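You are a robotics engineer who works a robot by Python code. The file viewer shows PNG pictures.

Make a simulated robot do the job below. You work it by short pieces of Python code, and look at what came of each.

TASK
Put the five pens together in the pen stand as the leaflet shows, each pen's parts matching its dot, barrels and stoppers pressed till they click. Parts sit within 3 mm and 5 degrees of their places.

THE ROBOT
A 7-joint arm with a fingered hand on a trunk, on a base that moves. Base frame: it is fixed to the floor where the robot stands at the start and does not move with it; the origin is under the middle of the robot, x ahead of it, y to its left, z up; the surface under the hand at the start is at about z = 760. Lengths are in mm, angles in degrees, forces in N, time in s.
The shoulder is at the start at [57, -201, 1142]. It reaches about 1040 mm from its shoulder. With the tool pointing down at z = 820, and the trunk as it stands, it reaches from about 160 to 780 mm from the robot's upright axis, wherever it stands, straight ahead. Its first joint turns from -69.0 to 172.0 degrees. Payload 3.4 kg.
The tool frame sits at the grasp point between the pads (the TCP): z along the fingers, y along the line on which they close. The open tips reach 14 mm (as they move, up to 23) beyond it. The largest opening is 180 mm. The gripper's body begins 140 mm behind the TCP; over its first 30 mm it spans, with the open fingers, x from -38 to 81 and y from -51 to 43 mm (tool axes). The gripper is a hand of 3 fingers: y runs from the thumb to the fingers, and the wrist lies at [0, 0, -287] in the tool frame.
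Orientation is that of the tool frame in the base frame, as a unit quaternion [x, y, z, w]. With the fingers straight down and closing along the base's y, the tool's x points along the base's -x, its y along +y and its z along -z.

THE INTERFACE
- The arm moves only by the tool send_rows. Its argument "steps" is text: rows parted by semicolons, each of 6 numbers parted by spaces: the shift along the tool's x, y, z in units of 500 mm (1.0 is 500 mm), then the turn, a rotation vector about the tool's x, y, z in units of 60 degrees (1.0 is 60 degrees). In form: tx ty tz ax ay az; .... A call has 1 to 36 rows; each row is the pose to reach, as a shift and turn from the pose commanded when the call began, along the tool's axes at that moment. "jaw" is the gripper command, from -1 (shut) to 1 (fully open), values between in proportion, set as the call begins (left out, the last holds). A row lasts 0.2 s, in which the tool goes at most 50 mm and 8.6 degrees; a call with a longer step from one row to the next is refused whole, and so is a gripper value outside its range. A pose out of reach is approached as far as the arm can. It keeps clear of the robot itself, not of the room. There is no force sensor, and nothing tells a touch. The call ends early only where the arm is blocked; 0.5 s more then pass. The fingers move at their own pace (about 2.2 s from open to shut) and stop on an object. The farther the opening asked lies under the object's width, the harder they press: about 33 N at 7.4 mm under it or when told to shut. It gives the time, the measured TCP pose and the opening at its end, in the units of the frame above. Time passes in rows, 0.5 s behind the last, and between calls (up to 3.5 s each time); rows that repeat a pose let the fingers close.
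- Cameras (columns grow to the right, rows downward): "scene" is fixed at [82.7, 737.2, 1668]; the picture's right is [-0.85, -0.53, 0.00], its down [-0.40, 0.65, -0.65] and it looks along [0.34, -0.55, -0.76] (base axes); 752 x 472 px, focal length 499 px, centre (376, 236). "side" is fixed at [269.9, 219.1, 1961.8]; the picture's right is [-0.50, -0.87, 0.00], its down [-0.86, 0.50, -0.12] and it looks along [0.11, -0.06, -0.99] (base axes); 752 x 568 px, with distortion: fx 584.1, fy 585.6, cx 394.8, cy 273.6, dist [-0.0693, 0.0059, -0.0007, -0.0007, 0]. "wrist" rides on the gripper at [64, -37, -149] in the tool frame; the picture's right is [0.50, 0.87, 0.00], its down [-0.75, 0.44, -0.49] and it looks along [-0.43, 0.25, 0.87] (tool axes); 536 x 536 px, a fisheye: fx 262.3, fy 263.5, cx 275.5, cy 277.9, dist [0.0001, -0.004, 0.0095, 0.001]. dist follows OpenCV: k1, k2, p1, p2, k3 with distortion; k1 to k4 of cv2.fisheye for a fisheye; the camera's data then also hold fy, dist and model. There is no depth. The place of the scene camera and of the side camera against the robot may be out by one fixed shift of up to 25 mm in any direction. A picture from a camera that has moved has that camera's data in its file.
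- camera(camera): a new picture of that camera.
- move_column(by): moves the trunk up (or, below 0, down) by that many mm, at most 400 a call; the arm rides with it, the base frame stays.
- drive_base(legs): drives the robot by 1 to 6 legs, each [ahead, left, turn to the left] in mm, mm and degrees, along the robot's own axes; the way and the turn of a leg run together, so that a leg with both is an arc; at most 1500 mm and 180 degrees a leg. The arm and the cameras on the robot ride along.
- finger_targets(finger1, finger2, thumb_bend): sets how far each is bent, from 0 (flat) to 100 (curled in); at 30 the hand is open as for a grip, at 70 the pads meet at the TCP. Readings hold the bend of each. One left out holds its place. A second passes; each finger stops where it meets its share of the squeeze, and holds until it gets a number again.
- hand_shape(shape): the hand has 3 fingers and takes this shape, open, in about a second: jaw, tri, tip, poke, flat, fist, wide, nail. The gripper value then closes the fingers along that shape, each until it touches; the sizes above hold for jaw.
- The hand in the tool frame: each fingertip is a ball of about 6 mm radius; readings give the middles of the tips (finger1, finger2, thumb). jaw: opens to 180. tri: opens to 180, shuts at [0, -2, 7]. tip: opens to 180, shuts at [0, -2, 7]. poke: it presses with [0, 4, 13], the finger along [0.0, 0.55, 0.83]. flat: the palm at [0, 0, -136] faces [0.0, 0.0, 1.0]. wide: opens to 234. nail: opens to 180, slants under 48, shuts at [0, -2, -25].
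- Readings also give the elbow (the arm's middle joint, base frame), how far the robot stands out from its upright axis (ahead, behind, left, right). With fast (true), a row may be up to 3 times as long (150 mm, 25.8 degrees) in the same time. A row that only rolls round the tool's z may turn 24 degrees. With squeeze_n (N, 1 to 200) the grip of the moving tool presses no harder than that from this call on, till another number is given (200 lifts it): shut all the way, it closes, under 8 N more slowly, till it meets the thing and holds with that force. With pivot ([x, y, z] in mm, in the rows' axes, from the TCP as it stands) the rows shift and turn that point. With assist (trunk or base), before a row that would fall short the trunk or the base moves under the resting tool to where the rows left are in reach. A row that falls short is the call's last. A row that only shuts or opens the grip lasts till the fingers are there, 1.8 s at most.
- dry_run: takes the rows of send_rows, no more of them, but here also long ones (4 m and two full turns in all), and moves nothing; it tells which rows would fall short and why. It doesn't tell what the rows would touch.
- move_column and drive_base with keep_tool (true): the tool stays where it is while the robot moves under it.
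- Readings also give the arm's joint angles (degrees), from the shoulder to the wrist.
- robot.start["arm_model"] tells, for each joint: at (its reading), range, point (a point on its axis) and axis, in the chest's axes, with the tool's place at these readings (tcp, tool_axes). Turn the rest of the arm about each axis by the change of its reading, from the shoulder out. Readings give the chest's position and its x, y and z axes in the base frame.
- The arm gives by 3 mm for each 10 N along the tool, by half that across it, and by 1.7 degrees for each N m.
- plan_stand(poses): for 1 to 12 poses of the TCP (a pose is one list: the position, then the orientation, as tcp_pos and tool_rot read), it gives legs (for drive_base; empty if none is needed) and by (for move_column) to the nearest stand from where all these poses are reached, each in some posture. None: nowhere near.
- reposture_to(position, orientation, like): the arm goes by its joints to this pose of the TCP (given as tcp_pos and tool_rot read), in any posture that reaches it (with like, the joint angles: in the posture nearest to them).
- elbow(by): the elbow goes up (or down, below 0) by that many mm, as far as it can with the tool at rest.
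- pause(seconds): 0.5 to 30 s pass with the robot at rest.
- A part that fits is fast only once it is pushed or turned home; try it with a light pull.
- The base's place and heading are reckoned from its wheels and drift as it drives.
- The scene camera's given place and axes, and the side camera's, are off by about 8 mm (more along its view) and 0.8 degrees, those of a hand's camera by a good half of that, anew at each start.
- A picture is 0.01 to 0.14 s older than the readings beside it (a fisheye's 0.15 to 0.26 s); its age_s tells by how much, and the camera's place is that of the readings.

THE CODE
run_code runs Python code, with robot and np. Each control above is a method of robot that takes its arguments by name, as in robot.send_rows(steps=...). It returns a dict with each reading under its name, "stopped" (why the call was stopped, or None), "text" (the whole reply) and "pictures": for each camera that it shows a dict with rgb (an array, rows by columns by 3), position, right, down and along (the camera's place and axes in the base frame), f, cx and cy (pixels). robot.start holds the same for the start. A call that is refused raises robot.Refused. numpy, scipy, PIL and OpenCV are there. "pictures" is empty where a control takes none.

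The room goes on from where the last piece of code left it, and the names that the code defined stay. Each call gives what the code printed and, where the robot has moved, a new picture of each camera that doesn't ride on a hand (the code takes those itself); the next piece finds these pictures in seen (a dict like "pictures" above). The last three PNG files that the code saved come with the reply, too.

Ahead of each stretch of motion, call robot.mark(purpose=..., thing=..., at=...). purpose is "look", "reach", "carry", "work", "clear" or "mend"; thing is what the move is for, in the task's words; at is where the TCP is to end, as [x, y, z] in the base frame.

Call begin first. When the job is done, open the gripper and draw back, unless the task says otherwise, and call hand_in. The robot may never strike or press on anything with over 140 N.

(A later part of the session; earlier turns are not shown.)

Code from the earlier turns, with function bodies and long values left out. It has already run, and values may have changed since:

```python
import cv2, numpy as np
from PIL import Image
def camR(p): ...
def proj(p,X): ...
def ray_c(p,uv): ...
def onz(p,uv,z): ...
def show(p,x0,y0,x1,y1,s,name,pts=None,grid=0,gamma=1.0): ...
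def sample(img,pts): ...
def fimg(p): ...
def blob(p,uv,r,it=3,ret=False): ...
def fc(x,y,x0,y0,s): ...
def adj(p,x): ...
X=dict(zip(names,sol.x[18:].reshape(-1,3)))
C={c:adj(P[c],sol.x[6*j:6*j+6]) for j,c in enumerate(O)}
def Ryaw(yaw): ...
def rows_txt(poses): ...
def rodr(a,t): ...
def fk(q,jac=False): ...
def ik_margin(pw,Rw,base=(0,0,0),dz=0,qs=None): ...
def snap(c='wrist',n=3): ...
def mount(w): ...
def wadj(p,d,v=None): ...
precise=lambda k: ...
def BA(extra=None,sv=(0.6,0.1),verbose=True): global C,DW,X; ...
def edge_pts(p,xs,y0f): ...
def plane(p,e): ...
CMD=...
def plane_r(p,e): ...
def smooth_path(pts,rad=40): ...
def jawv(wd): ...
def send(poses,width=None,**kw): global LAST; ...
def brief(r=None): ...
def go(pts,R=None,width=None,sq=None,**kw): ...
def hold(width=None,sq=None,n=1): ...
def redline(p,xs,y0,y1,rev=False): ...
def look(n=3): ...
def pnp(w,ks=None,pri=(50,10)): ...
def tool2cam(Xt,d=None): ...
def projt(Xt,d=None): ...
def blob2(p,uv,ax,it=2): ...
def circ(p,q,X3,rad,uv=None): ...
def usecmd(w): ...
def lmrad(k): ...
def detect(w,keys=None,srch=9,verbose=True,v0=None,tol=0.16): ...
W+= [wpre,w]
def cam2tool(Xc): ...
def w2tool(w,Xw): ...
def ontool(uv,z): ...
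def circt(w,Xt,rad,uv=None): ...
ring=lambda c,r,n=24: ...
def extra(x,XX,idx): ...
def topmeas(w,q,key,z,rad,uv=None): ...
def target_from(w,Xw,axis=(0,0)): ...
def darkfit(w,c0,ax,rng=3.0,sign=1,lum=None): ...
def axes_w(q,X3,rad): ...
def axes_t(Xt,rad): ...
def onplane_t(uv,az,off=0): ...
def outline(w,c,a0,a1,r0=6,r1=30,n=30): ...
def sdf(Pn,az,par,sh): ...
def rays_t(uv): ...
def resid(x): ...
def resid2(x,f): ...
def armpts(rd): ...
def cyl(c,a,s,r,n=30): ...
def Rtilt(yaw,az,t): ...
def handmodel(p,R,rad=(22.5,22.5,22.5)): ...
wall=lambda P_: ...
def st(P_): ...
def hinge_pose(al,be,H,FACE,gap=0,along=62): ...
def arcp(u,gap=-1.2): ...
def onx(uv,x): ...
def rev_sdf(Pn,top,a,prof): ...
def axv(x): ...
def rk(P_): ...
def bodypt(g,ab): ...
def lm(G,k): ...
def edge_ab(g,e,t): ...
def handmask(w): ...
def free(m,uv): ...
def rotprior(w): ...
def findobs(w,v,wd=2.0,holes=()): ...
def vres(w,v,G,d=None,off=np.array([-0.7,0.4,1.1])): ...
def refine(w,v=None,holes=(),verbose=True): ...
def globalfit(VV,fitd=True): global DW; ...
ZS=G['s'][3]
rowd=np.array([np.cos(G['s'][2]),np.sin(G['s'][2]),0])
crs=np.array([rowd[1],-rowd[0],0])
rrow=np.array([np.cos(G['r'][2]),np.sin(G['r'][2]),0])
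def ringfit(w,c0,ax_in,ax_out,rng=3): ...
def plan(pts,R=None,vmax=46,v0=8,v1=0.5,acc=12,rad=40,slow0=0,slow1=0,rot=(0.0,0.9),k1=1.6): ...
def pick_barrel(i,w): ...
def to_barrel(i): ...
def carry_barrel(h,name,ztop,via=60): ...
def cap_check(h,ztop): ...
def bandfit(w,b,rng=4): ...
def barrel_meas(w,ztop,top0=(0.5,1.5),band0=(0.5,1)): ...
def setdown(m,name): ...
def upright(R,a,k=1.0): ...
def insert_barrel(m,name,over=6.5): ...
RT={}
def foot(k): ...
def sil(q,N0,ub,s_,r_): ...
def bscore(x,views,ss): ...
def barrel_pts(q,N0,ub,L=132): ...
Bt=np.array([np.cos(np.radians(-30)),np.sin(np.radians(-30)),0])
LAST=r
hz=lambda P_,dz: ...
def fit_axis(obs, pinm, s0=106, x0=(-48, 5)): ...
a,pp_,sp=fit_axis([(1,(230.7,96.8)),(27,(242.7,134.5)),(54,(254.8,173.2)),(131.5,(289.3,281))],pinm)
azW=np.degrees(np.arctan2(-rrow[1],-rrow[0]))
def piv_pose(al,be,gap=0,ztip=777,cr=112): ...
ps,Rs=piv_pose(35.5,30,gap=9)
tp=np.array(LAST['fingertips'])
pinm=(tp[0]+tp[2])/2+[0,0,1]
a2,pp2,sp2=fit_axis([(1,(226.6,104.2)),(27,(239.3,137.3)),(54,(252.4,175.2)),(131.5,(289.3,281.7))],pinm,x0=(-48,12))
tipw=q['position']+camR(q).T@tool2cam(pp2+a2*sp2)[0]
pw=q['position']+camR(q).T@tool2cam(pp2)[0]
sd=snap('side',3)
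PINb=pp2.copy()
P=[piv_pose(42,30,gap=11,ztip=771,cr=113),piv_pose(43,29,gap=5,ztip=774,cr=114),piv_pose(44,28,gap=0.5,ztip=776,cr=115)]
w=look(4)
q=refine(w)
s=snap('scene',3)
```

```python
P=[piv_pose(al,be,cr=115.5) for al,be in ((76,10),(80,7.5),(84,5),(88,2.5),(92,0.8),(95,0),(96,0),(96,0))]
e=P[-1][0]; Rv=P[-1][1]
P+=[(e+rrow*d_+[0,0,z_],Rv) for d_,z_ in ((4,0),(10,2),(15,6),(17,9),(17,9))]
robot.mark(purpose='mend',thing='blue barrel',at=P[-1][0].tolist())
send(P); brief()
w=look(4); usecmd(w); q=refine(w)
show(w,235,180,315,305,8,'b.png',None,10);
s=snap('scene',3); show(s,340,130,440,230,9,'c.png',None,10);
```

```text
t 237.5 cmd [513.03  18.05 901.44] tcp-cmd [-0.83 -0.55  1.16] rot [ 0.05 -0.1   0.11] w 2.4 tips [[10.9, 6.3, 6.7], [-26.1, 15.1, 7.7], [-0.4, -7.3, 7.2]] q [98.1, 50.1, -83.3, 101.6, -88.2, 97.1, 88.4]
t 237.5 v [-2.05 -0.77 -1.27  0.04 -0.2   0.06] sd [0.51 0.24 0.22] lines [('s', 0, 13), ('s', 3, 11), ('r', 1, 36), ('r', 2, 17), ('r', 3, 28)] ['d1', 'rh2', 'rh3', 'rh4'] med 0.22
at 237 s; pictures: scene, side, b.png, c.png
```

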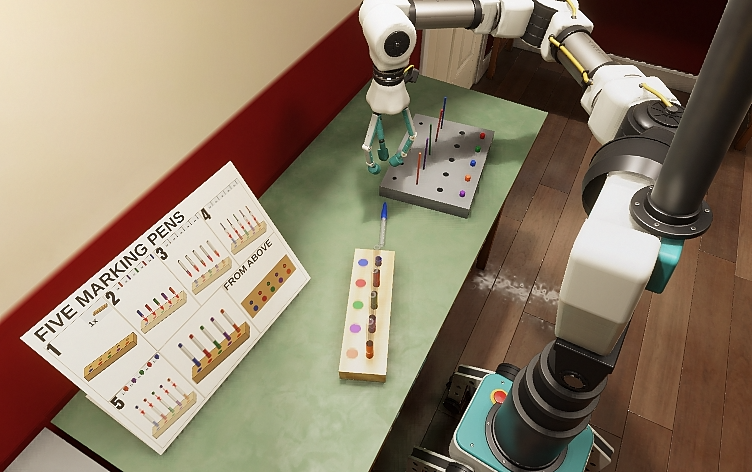

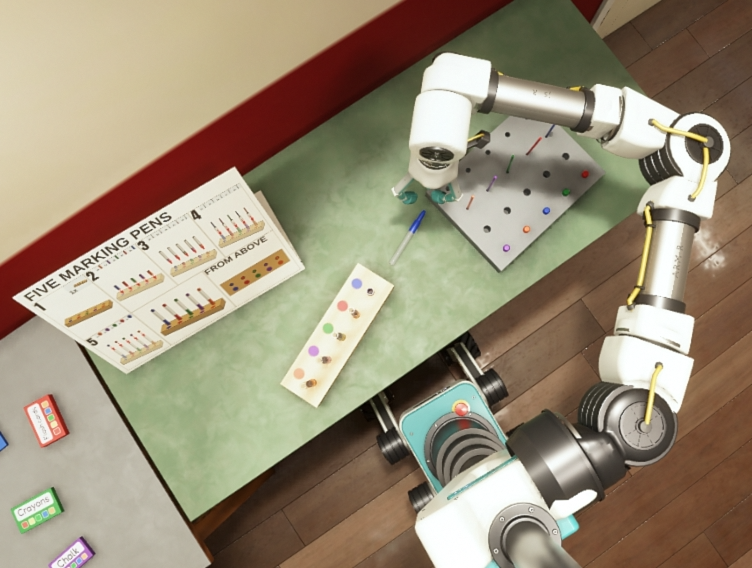

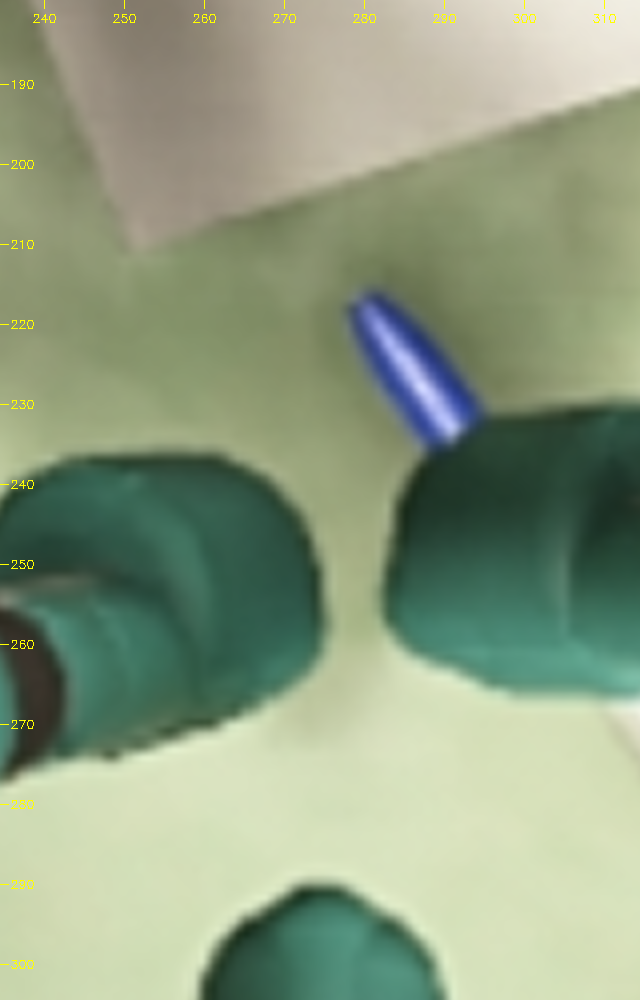

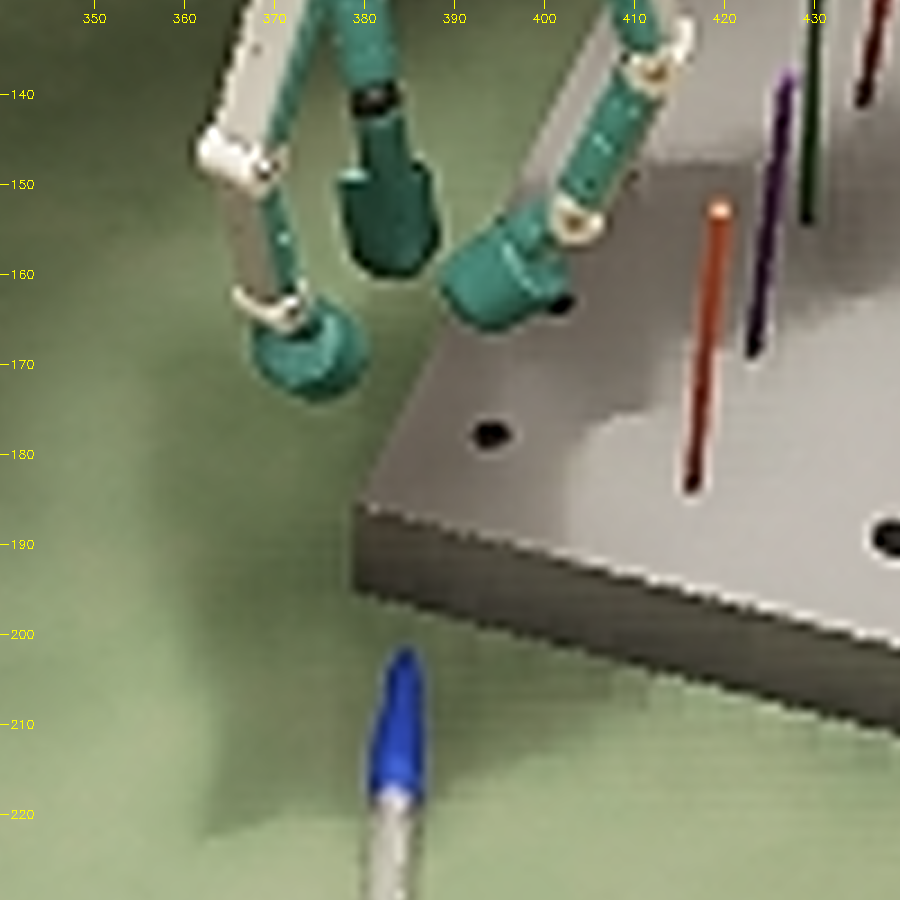

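```python
w=look(4); usecmd(w); q=refine(w)
Image.fromarray(w['rgb']).resize((1072,1072),Image.BICUBIC).save('a.png')
sd=snap('side',4); show(sd,350,180,470,300,8,'b.png',None,10);
s=snap('scene',4); show(s,340,170,430,280,9,'c.png',None,10);
print(C.keys() if isinstance(C,dict) else C)
```

```text
t 237.5 v [-1.98 -0.65 -1.24  0.01 -0.2   0.03] sd [0.51 0.22 0.22] lines [('s', 0, 13), ('s', 3, 11), ('r', 1, 36), ('r', 2, 17), ('r', 3, 28)] ['d0', 'd1', 'rh2', 'rh3', 'rh4'] med 0.22
dict_keys(['scene', 'side'])
at 237 s; pictures: a.png, b.png, c.png
```

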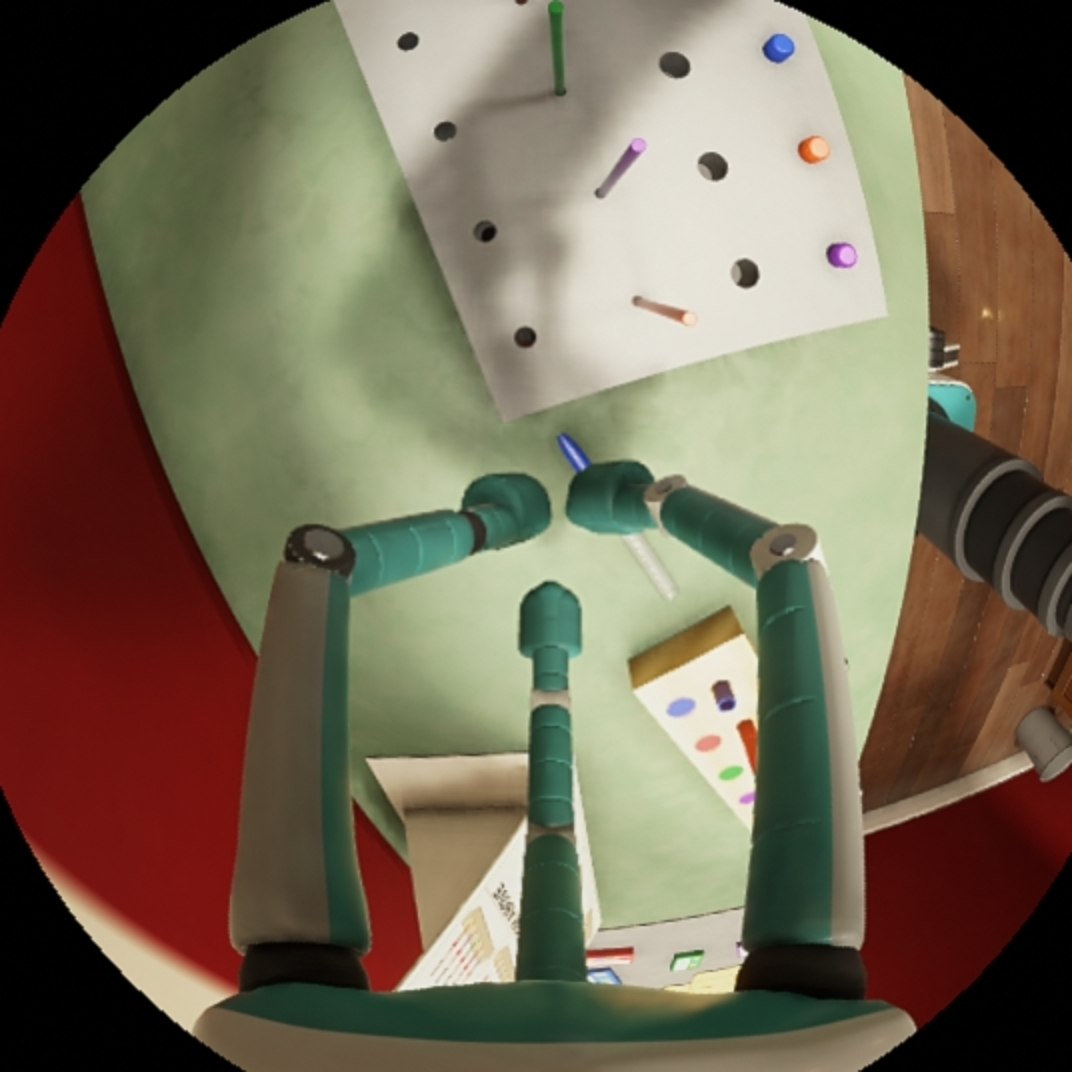

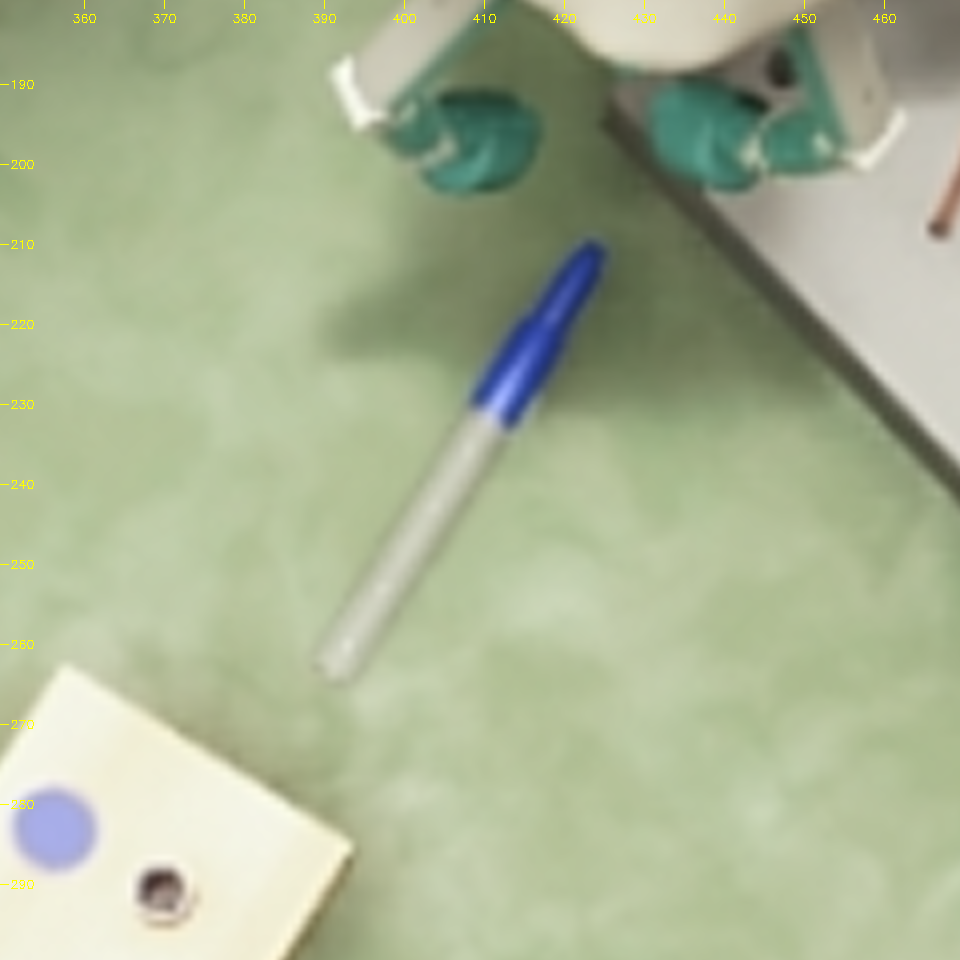

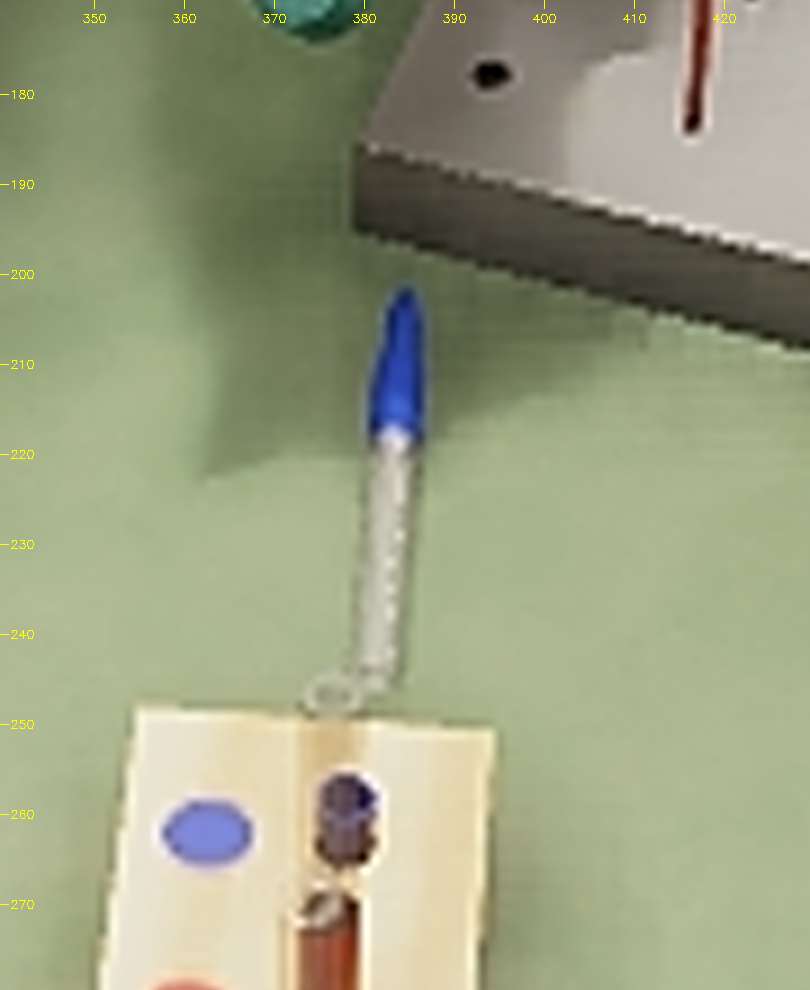

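```python
Image.fromarray(np.hstack([show(w,270,205,310,245,14,None,None,10),show(w,305,262,345,302,14,None,None,10,2)])).save('a.png')
for nm,uv in (('tip',(280.2,217.3)),('rear',(336,296))):
    P_=onz(q,uv,764.2)[0]; print(nm,P_,st(P_),rk(P_))
Cs=C['side']; 
for uv in ((423.8,210.3),(411.3,231.4),(391.5,263)): print(onz(Cs,uv,764.2)[0])
print(onz(Cs,(393.7,285),ZS)[0],X['h0']-36.05*rowd-32.55*crs,onz(Cs,(357.8,262),ZS)[0],X['h0']-36.05*rowd+52.47*crs)
```

```text
tip [506.82  25.41 764.2 ] [[-201.92   -0.86]] [[286.33 116.62]]
rear [443.95 140.52 764.2 ] [[-70.78  -3.28]] [[412.31  80.09]]
[507.38  25.05 764.2 ]
[482.27  69.61 764.2 ]
[446.26 137.39 764.2 ]
[402.26 157.61 794.95] [401.92 157.74 794.95] [477.53 196.12 794.95] [477.27 197.12 794.95]
at 237 s; pictures: a.png
```

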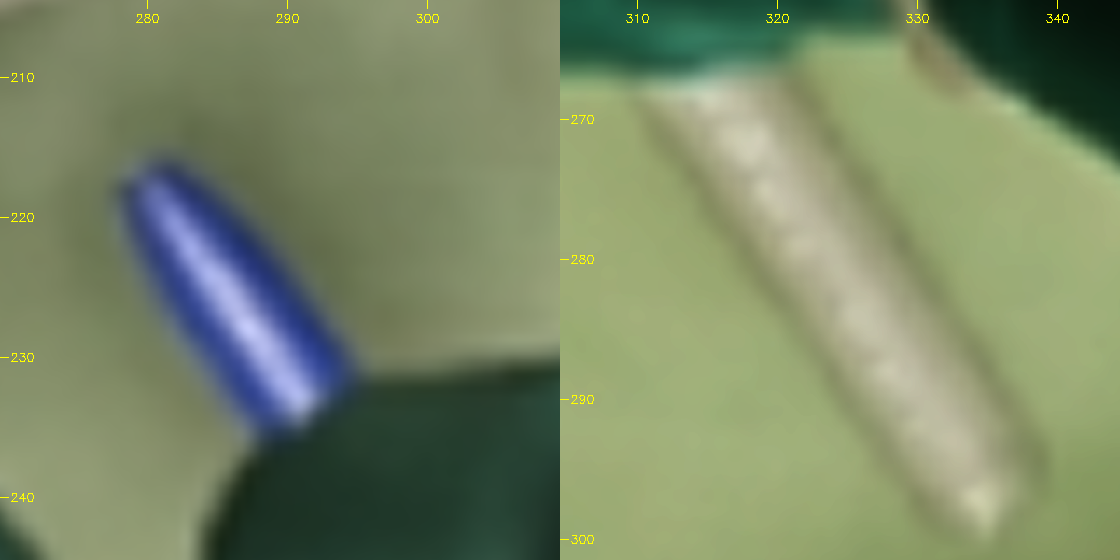

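```python
o=cam2tool(np.zeros(3))[0]; nrm=np.array([0.5,-0.866,0]); rad_=np.array([0.866,0.5,0])
for nm,uv,off in (('DIP',(333,245),6),('PIP',(392,272.5),7)):
    d=cam2tool(ray_c(W[0],uv))[0]-o; t=(off-o@nrm)/(d@nrm); P_=o+t*d; print(nm,P_@rad_,P_[2])
N2=onz(q,(280,216.8),764.2)[0]; E2=onz(q,(335.8,296.5),764.2)[0]; u2=(E2-N2)/np.linalg.norm(E2-N2); print(N2,E2,np.linalg.norm(E2-N2),st(E2))
azb=np.degrees(np.arctan2(-u2[1],-u2[0])); yawb=(azb-210)%360; Rb=Rtilt(yawb,azb,6)
PINb=Bt*6.2+[0,0,7.5]; pin=E2-u2*19.5; pg=pin-Rb.apply(PINb)-np.array([-1.3,0.5,0]); pg[2]=758+15.5; print(azb,yawb,pg)
```

```text
DIP 39.735038495849054 -24.17112894110619
PIP 55.570940066941006 -71.14265546696194
[506.98  24.79 764.2 ] [444.22 141.3  764.2 ] 132.3365117854072 [[-70.21  -2.68]]
-61.68724893817492 88.31275106182511 [452.21 128.37 773.5 ]
at 237 s; pictures: none, as the robot has not moved
```

```python
Rb=Rtilt(yawb,azb,8); pin=E2-u2*20.5; pg=pin-Rb.apply(PINb)-np.array([-1.3,0.5,0]); pg[2]=758+15.5; print(pg)
robot.mark(purpose='mend',thing='blue barrel',at=pg.tolist())
go([[pg[0],pg[1],860],[pg[0],pg[1],792]],R=Rb,width=33,sq=8,rad=35,vmax=30,acc=7,v0=7,rot=(0.0,0.7))
w=look(4); usecmd(w); q=refine(w)
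print('pin',w2tool(w,pin),'rear',w2tool(w,E2))
show(w,205,130,345,340,5,'a.png',barrel_pts(q,N2,u2,132.3),20);
```

```text
[452.82 127.24 773.5 ]
t 239.9 cmd [452.82 127.24 792.  ] tcp-cmd [-1.72 -0.84  2.3 ] rot [-0.   -0.2   0.46] w 33.3 tips [[19.8, 11.3, 7.0], [-20.1, 12.9, 8.0], [0.4, -22.9, 7.0]] q [86.8, 42.9, -86.5, 107.4, -92.2, 84.3, 65.4]
t 239.9 v [-0.48  1.74  3.32 -0.26 -0.23  0.38] sd [0.27 0.33 0.29] lines [('s', 0, 8), ('s', 2, 17), ('s', 3, 16), ('r', 1, 36)] ['d0', 'd1', 'd2'] med 0.21
pin [[ 8.26 -3.7  29.61]] rear [[-9.4   6.34 32.34]]
at 240 s; pictures: scene, side, a.png
```

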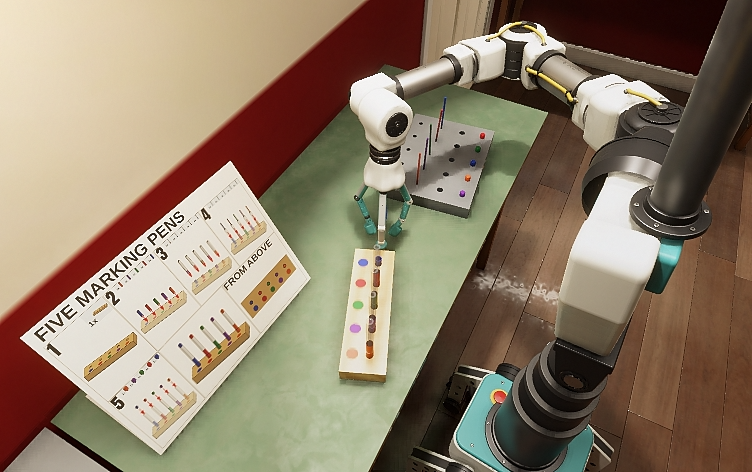

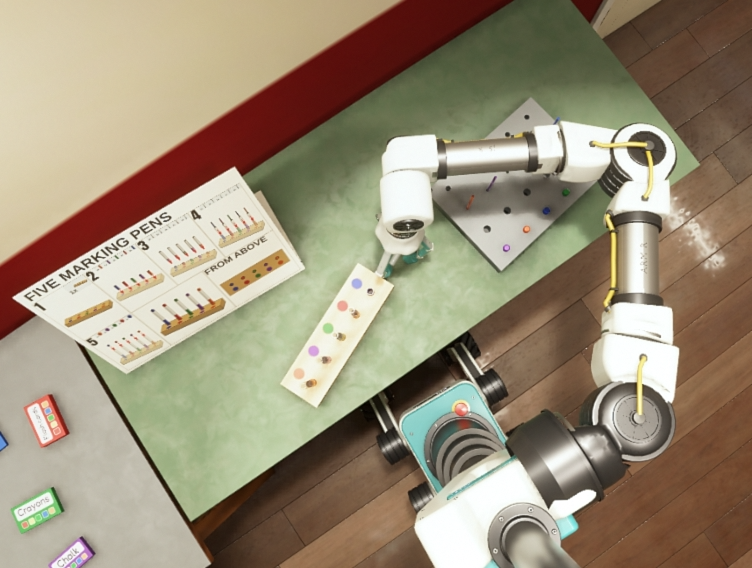

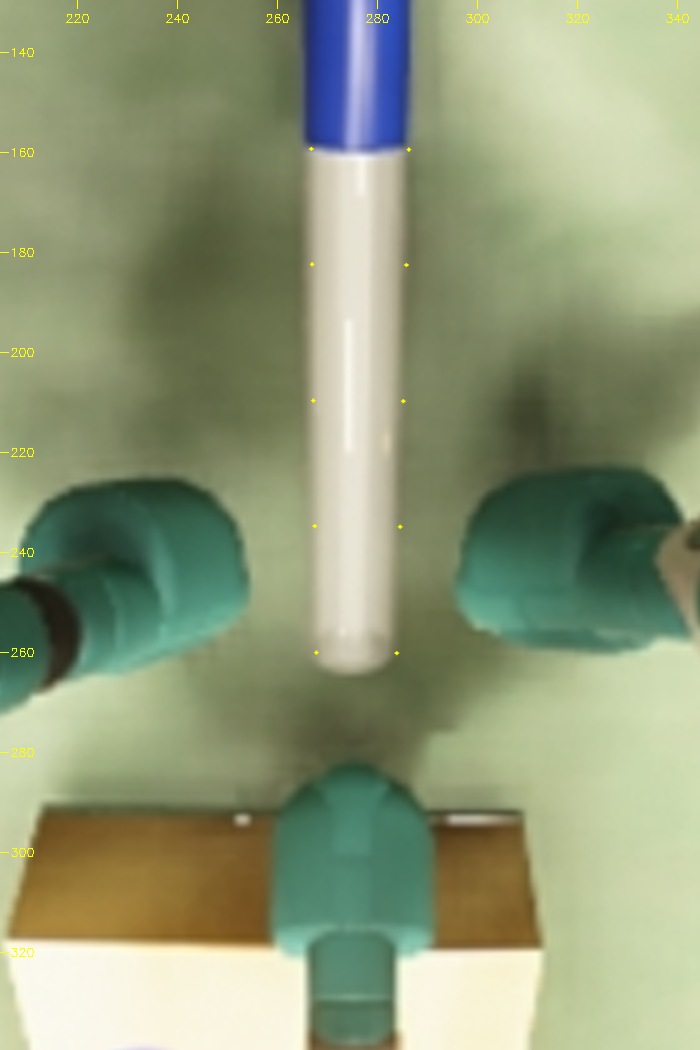

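```python
c=CMD['p'].copy(); d=-u2*0.8
send([(np.r_[(c+d)[:2],z],Rb) for z in (787,781,776.5,774,773.3,773.3)]); brief()
w=look(3); usecmd(w); q=refine(w); print('pin',w2tool(w,pin))
a_=show(w,205,150,345,340,5,None,barrel_pts(q,N2,u2,132.3),20)
r=robot.finger_targets(finger1=68.4,thumb_bend=68.4); LAST=r; brief(); print(r['bend'])
w=look(3); usecmd(w); q=refine(w); print('pin',w2tool(w,pin))
Image.fromarray(np.hstack([a_,show(w,205,150,345,340,5,None,barrel_pts(q,N2,u2,132.3),20)])).save('a.png')
```

```text
t 241.2 cmd [453.2  126.53 773.3 ] tcp-cmd [-1.1  -0.03  2.5 ] rot [ 0.   -0.19  0.38] w 33.2 tips [[18.3, 11.5, 6.7], [-20.1, 12.9, 8.0], [0.4, -22.9, 7.0]] q [85.3, 42.8, -87.2, 106.9, -93.8, 82.9, 64.9]
t 241.2 v [-0.69  1.27  2.29 -0.24 -0.1   0.34] sd [0.24 0.3  0.28] lines [('s', 0, 9), ('s', 2, 11), ('s', 3, 11), ('r', 1, 31)] ['d0', 'd1', 'd2'] med 0.22
pin [[ 4.87 -2.51 10.3 ]]
t 242.4 cmd [453.2  126.53 773.3 ] tcp-cmd [-1.4  -0.03  3.8 ] rot [-0.09 -0.27  0.29] w 20.8 tips [[17.5, 9.4, 8.9], [-20.1, 12.9, 8.0], [-0.6, -20.7, 8.7]] q [85.4, 42.9, -87.1, 107.0, -93.9, 83.0, 65.1]
[64.0, 63.0, 65.0]
t 242.4 v [-0.72  1.14  3.01 -0.29 -0.36  0.29] sd [0.24 0.28 0.26] lines [('s', 0, 10), ('s', 2, 11), ('s', 3, 11), ('r', 1, 31)] ['d0', 'd1', 'd2'] med 0.19
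pin [[ 4.74 -1.79 10.81]]
at 242 s; pictures: scene, side, a.png
```

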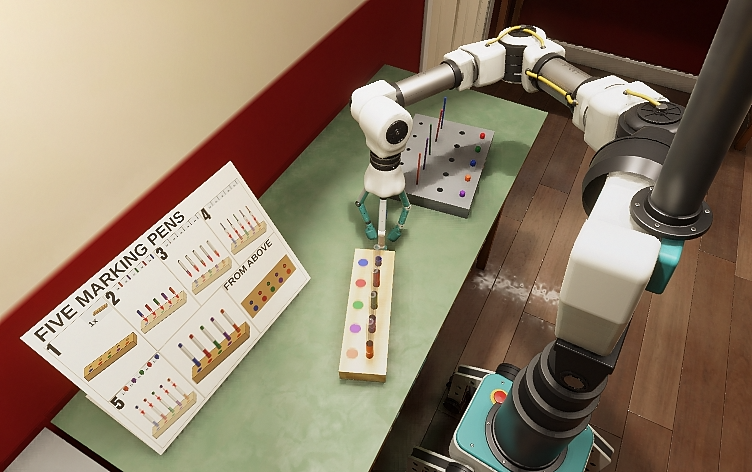

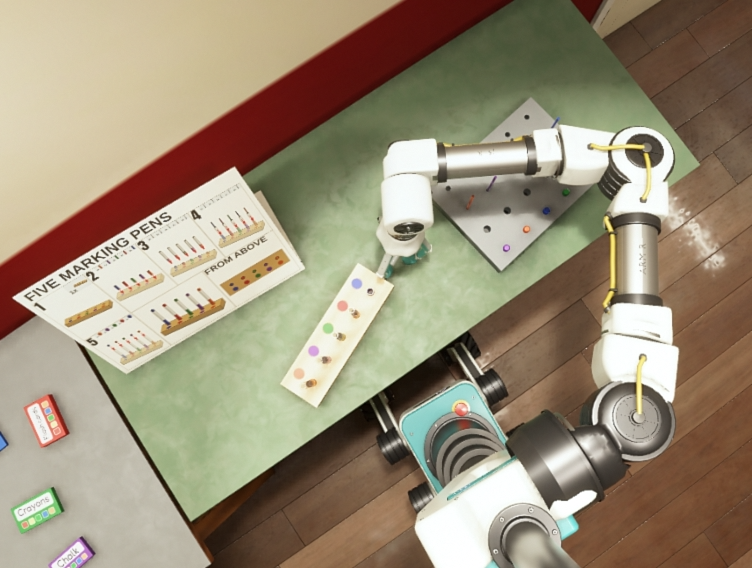

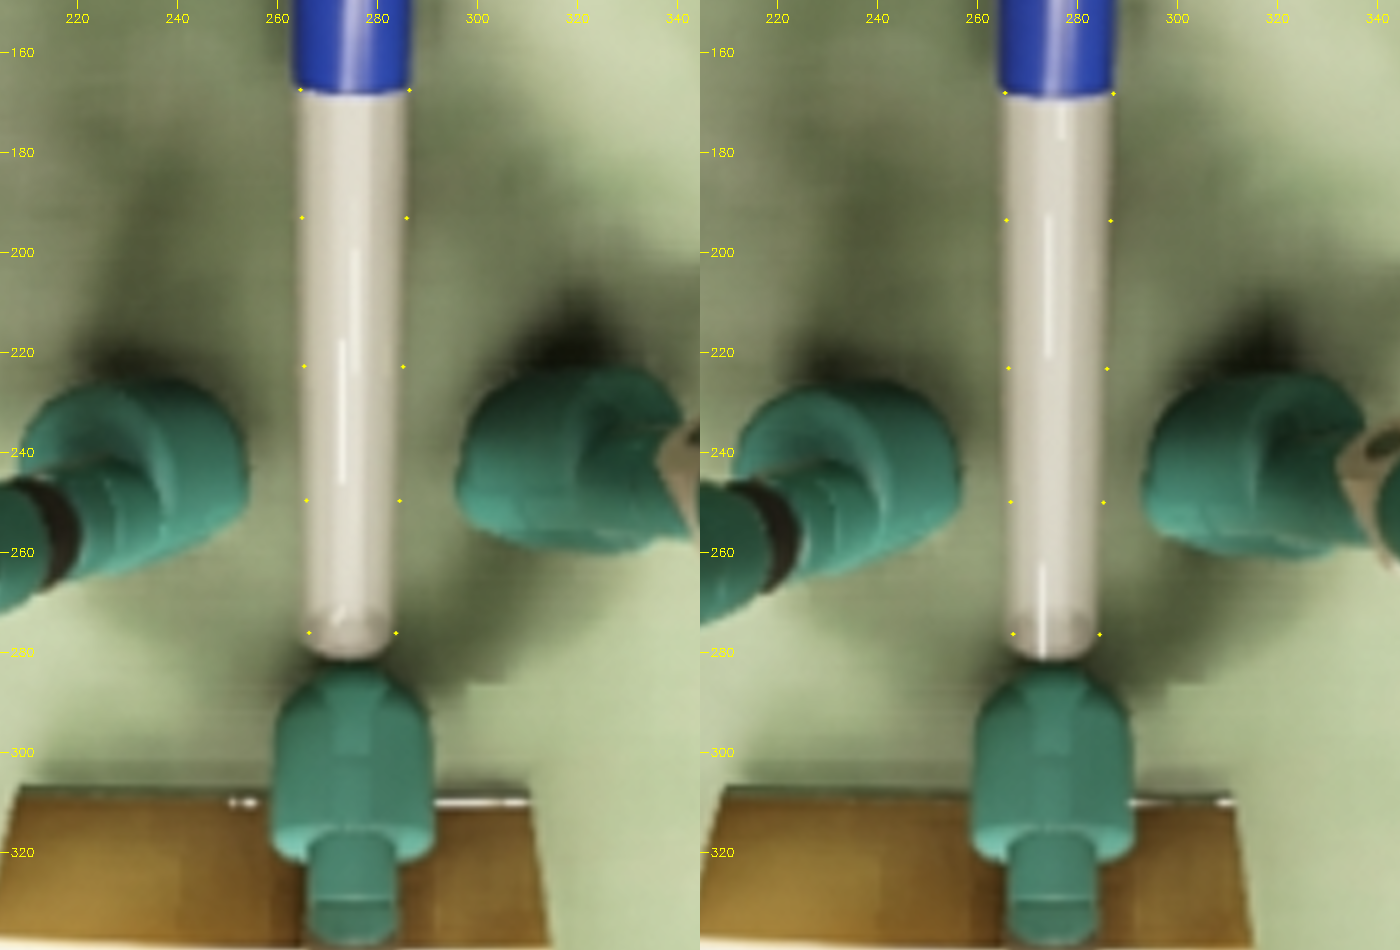

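```python
c=CMD['p'].copy()
send([(c+[0,0,2.5],Rb)]*2); brief()
r=robot.finger_targets(finger1=68.4,thumb_bend=68.4); LAST=r; brief(); print(r['bend'])
w=look(3); usecmd(w); q=refine(w); print('pin',w2tool(w,pin))
show(w,205,130,345,340,5,'a.png',barrel_pts(q,N2,u2,132.3),20);
```

```text
t 242.9 cmd [453.2  126.53 775.8 ] tcp-cmd [-1.5   0.17  1.4 ] rot [-0.17 -0.18  0.3 ] w 20.6 tips [[16.9, 9.5, 9.0], [-20.1, 12.9, 8.0], [-0.6, -20.7, 8.7]] q [85.4, 42.7, -87.1, 106.9, -93.8, 83.2, 65.1]
t 244.1 cmd [453.2  126.53 775.8 ] tcp-cmd [-2.3  -0.83  1.3 ] rot [ 0.   -0.19  0.38] w 6.1 tips [[11.2, 7.4, 8.2], [-20.1, 12.9, 8.0], [0.0, -10.2, 7.1]] q [85.3, 42.9, -87.1, 107.1, -93.7, 83.1, 65.0]
[67.0, 63.0, 68.0]
t 244.1 v [-1.27  0.93  0.51 -0.2  -0.14  0.34] sd [0.24 0.26 0.23] lines [('s', 0, 9), ('s', 2, 11), ('s', 3, 11), ('r', 1, 31)] ['d0', 'd1', 'd2'] med 0.21
pin [[ 4.73 -3.02 11.04]]
at 244 s; pictures: scene, side, a.png
```

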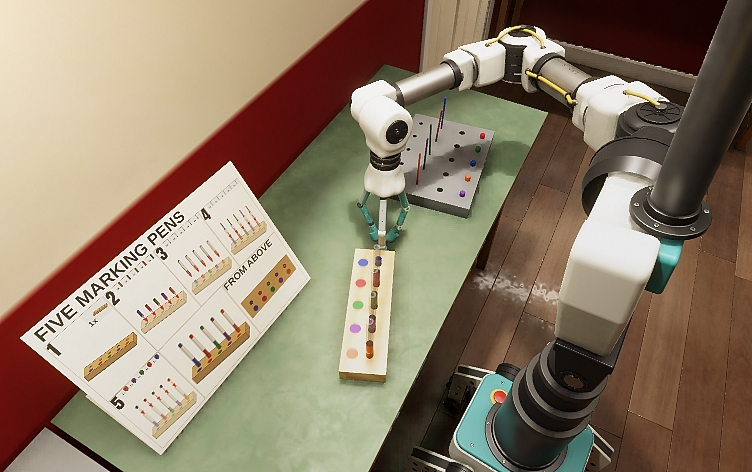

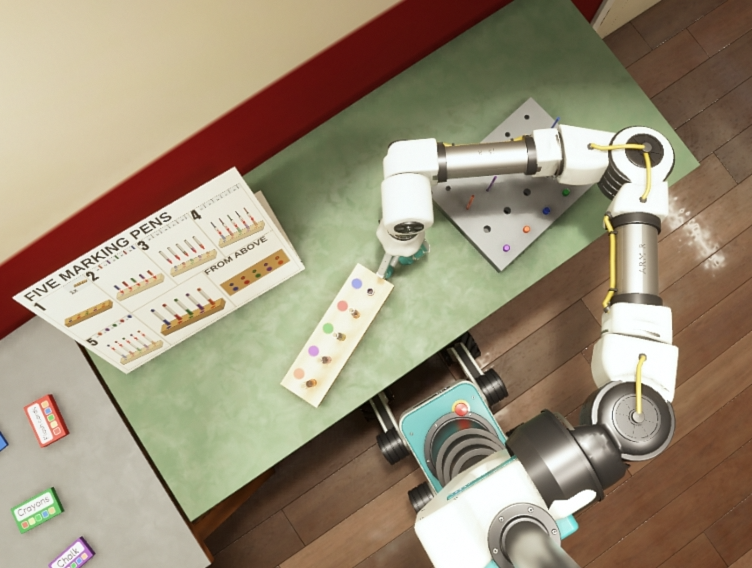

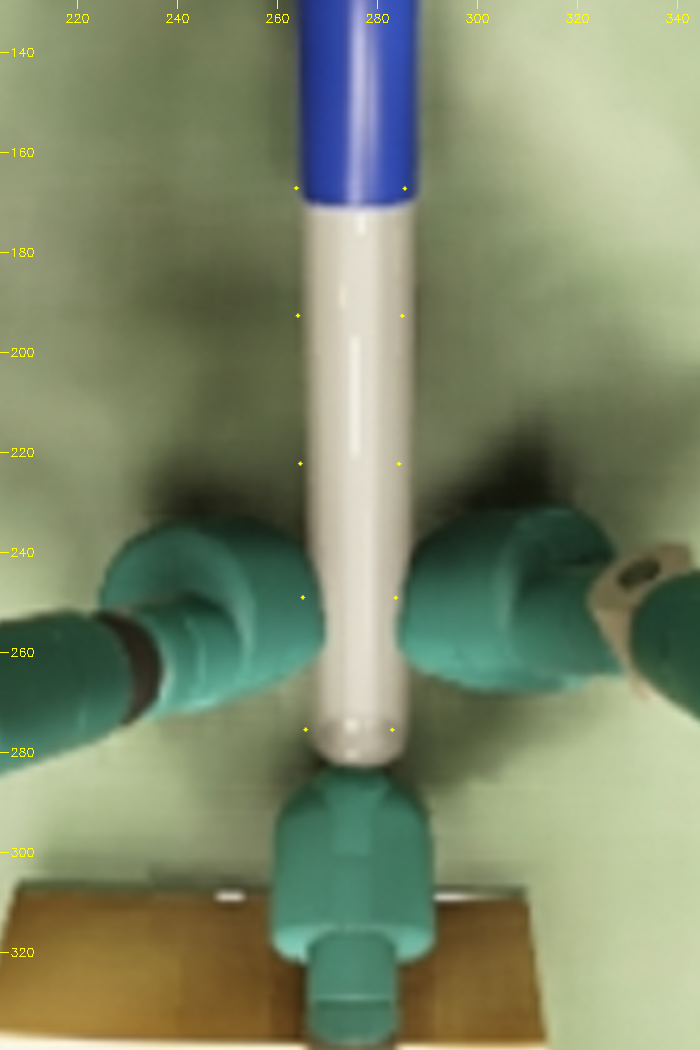

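```python
PINb=np.array([5.6,-1.8,10.0]); Lb=111; azt=-32; yawW=(azW-180+azt)%360
ps,Rs=piv_pose(39,35,gap=10,ztip=777,cr=121); print(ps)
c=CMD['p'].copy()
P=plan([c+[0,0,14]-u2*3,ps],R=Rs,rad=10,vmax=12,acc=3,v0=3,rot=(0.15,0.98))
for p_,R_ in P:
    for el in (2,):
        a_=np.array([np.cos(np.radians(azt))*np.cos(np.radians(el)),np.sin(np.radians(azt))*np.cos(np.radians(el)),np.sin(np.radians(el))])
        tip=p_+R_.apply(PINb+a_*112); print(np.round(rk(p_)[0]),round(p_[2]),'tip',np.round(rk(tip)[0]),round(tip[2]))
robot.mark(purpose='mend',thing='blue barrel',at=ps.tolist())
send(P); brief()
w=look(4); usecmd(w); q=refine(w)
show(w,205,60,345,310,4,'b.png',None,20);
sd=snap('side',3); show(sd,370,170,470,270,9,'a.png',None,10);
```

```text
[497.64  96.51 857.32]
[396.  86.] 780 tip [286. 120.] 750
[394.  87.] 786 tip [285. 121.] 756
[391.  90.] 795 tip [282. 122.] 762
[386.  94.] 804 tip [278. 124.] 767
[382.  99.] 813 tip [274. 124.] 770
[377. 104.] 822 tip [271. 124.] 771
[372. 109.] 830 tip [270. 123.] 773
[367. 113.] 839 tip [269. 123.] 775
[363. 118.] 847 tip [268. 123.] 777
[360. 121.] 853 tip [269. 122.] 778
[358. 123.] 856 tip [269. 122.] 778
[358. 123.] 857 tip [269. 122.] 778
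t 246.9 cmd [497.64  96.51 857.32] tcp-cmd [-2.54 -0.21  2.28] rot [-0.35  0.16  0.24] w 5.8 tips [[12.5, 6.2, 8.2], [-19.8, 11.7, 8.5], [-0.1, -11.0, 7.9]] q [79.2, 56.8, -76.8, 97.8, -68.4, 74.4, 54.7]
t 246.9 v [-0.62  2.29 -0.29 -0.45 -0.02  0.56] sd [0.39 0.14 1.08] lines [('r', 1, 31), ('r', 3, 4)] ['d1', 'd2'] med 0.21
at 247 s; pictures: scene, side, b.png, a.png
```

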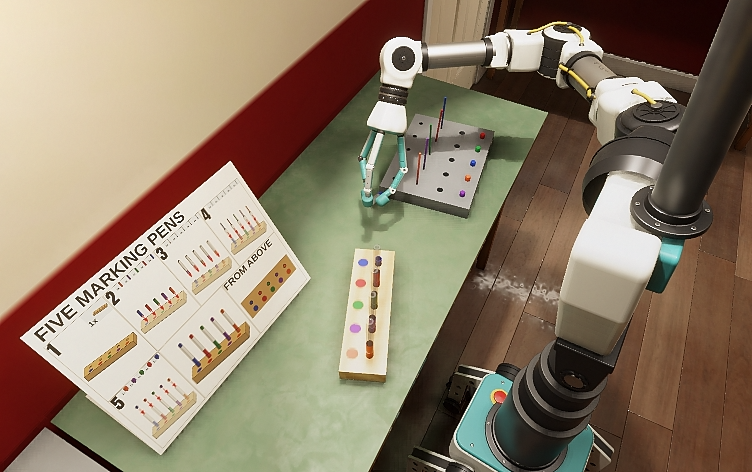

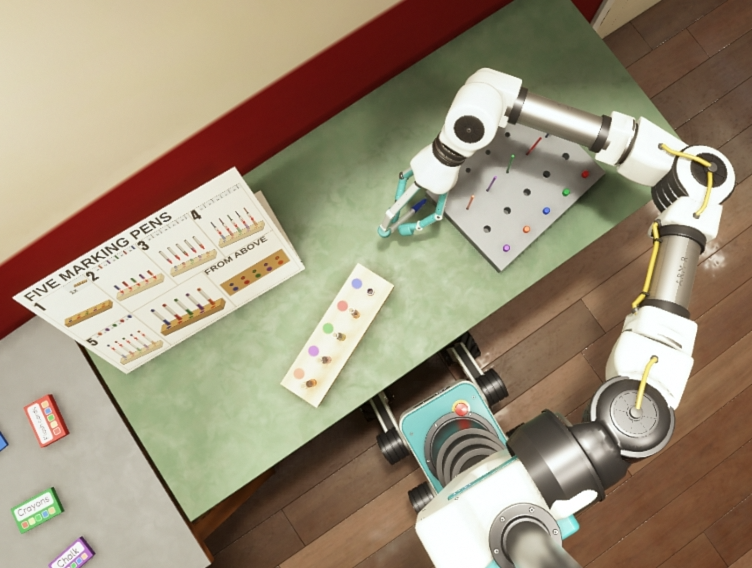

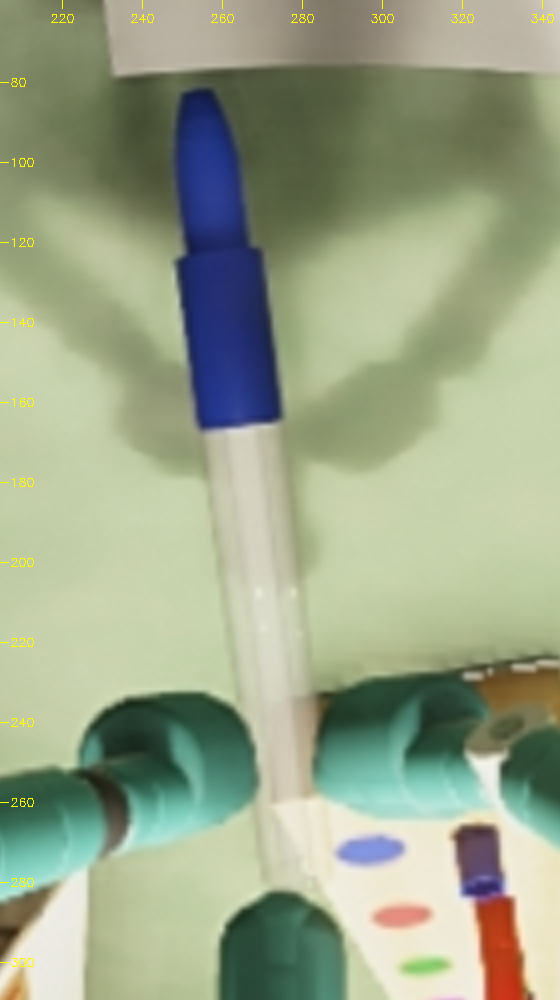

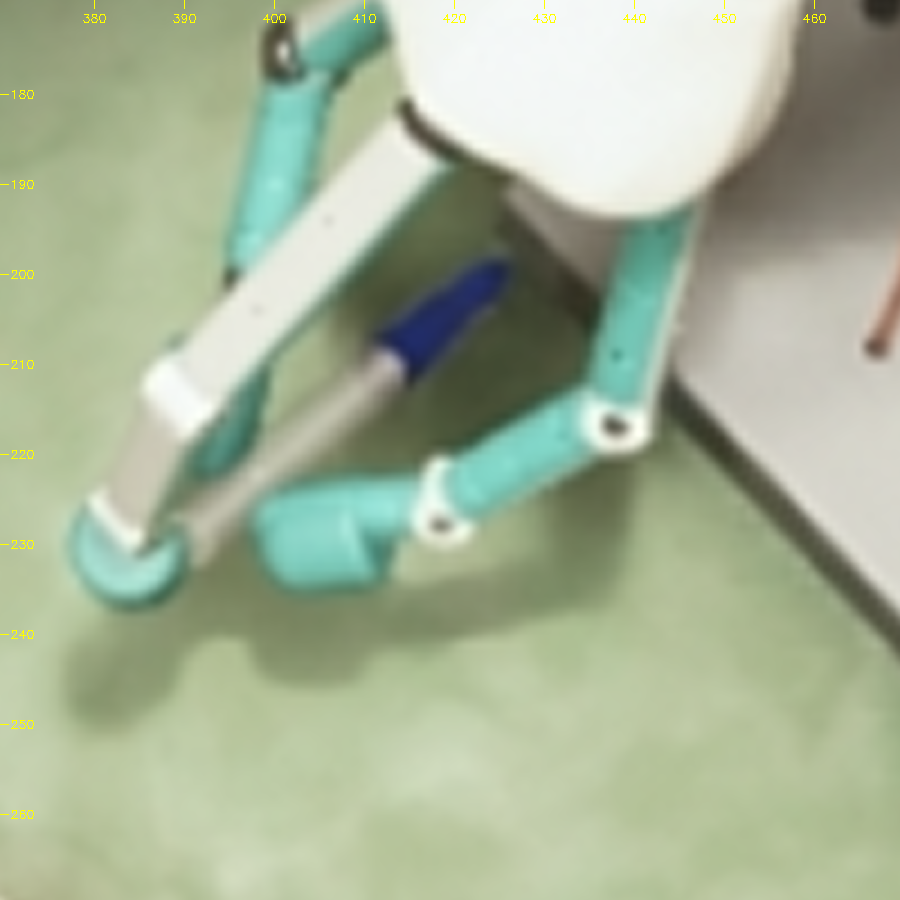

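```python
pinm=np.array([6.0,-2.2,10.5])
a2,pp2,sp2=fit_axis([(1,(253.8,82.8)),(27,(259.2,123)),(54,(264.5,165))],pinm,x0=(-38,2),s0=111)
def t2w(q,Pt): return q['position']+camR(q).T@tool2cam(Pt)[0]
tipw=t2w(q,pp2+a2*sp2); pw=t2w(q,pp2)
print(a2,pp2,sp2,'world',Rs.apply(a2),np.degrees(np.arcsin(-Rs.apply(a2)[2])),'tip',rk(tipw),tipw[2],'pin',rk(pw),pw[2])
print(proj(C['side'],tipw),proj(C['side'],t2w(q,pp2+a2*(sp2-54))))
```

```text
[-36.8   1.6 111.5  -0.2  -0.2   0. ] [-0.1  0.2 -0.1 -0.4  0.3  0.2 -0.2 -0.2  0. ]
[ 0.8  -0.6   0.03] [ 5.84 -2.41 10.52] 111.4781001937855 world [ 0.25 -0.76 -0.59] 36.448287318382484 tip [[270.72 130.28]] 778.0992774922768 pin [[360.33 120.22]] 843.6476852081455
[[425.12 199.12]] [[411.55 211.34]]
at 247 s; pictures: none, as the robot has not moved
```

```python
PINb=pp2.copy(); Lb=110.8; azt=-36.8; yawW=(azW-180+azt)%360
P=[piv_pose(37.5,35.7,gap=6,ztip=777,cr=120),piv_pose(38.5,36.5,gap=2.5,ztip=776,cr=120),piv_pose(40,37.5,gap=0,ztip=775,cr=120)]
P[0]=(P[0][0],Rtilt(yawW+2.4,azW,35.7))
for al in list(np.arange(44,92.1,4))+[95,97,97]: P.append(piv_pose(al,min(45,37.5+(al-40)*0.25),ztip=775,cr=120))
e=P[-1][0]; Rv=P[-1][1]
P+=[(e+rrow*d_+[0,0,z_],Rv) for d_,z_ in ((4,0),(11,0),(18,1),(24,2),(26,3),(26,3))]
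print(robot.dry_run(steps=rows_txt(P))['text'][:200])
# nearest approach of hand points to the orange refill top
HP=np.array([[64,-37,-149],[48,28,-71],[34,20,-24],[37,21,-105],[26,15,-140],[0,-55,-71]])
print(np.min([[np.linalg.norm(p_+R_.apply(h)-RT[4]) for h in HP] for p_,R_ in P],0))
robot.mark(purpose='mend',thing='blue barrel',at=P[-1][0].tolist())
send(P); brief()
w=look(4); usecmd(w); q=refine(w)
show(w,205,100,345,310,4,'b.png',None,20);
s=snap('scene',3); show(s,340,130,440,230,9,'c.png',None,10);
sd=snap('side',3); show(sd,380,140,480,240,9,'a.png',None,10);
```

```text
every row is in reach
fingertips at the last pose, as now bent (base frame): [[501.0, 16.0, 891.0], [511.0, 39.0, 911.0], [521.0, 20.0, 891.0]]
[ 72.5   38.51  30.36  62.77  84.72 111.63]
t 252.1 cmd [514.21  17.58 898.74] tcp-cmd [-2.31  1.22  2.76] rot [ 0.01 -0.02  0.12] w 5.4 tips [[12.4, 5.3, 7.6], [-19.8, 11.7, 8.5], [-0.1, -11.0, 7.9]] q [75.4, 63.5, -71.5, 88.4, -55.2, 81.2, 43.5]
t 252.1 v [-0.67 -0.31 -0.15 -0.05 -0.05  0.16] sd [0.36 0.47 0.37] lines [('r', 1, 31), ('r', 2, 5), ('r', 3, 12)] ['rh4'] med 0.22
at 252 s; pictures: scene, side, b.png, c.png, a.png
```

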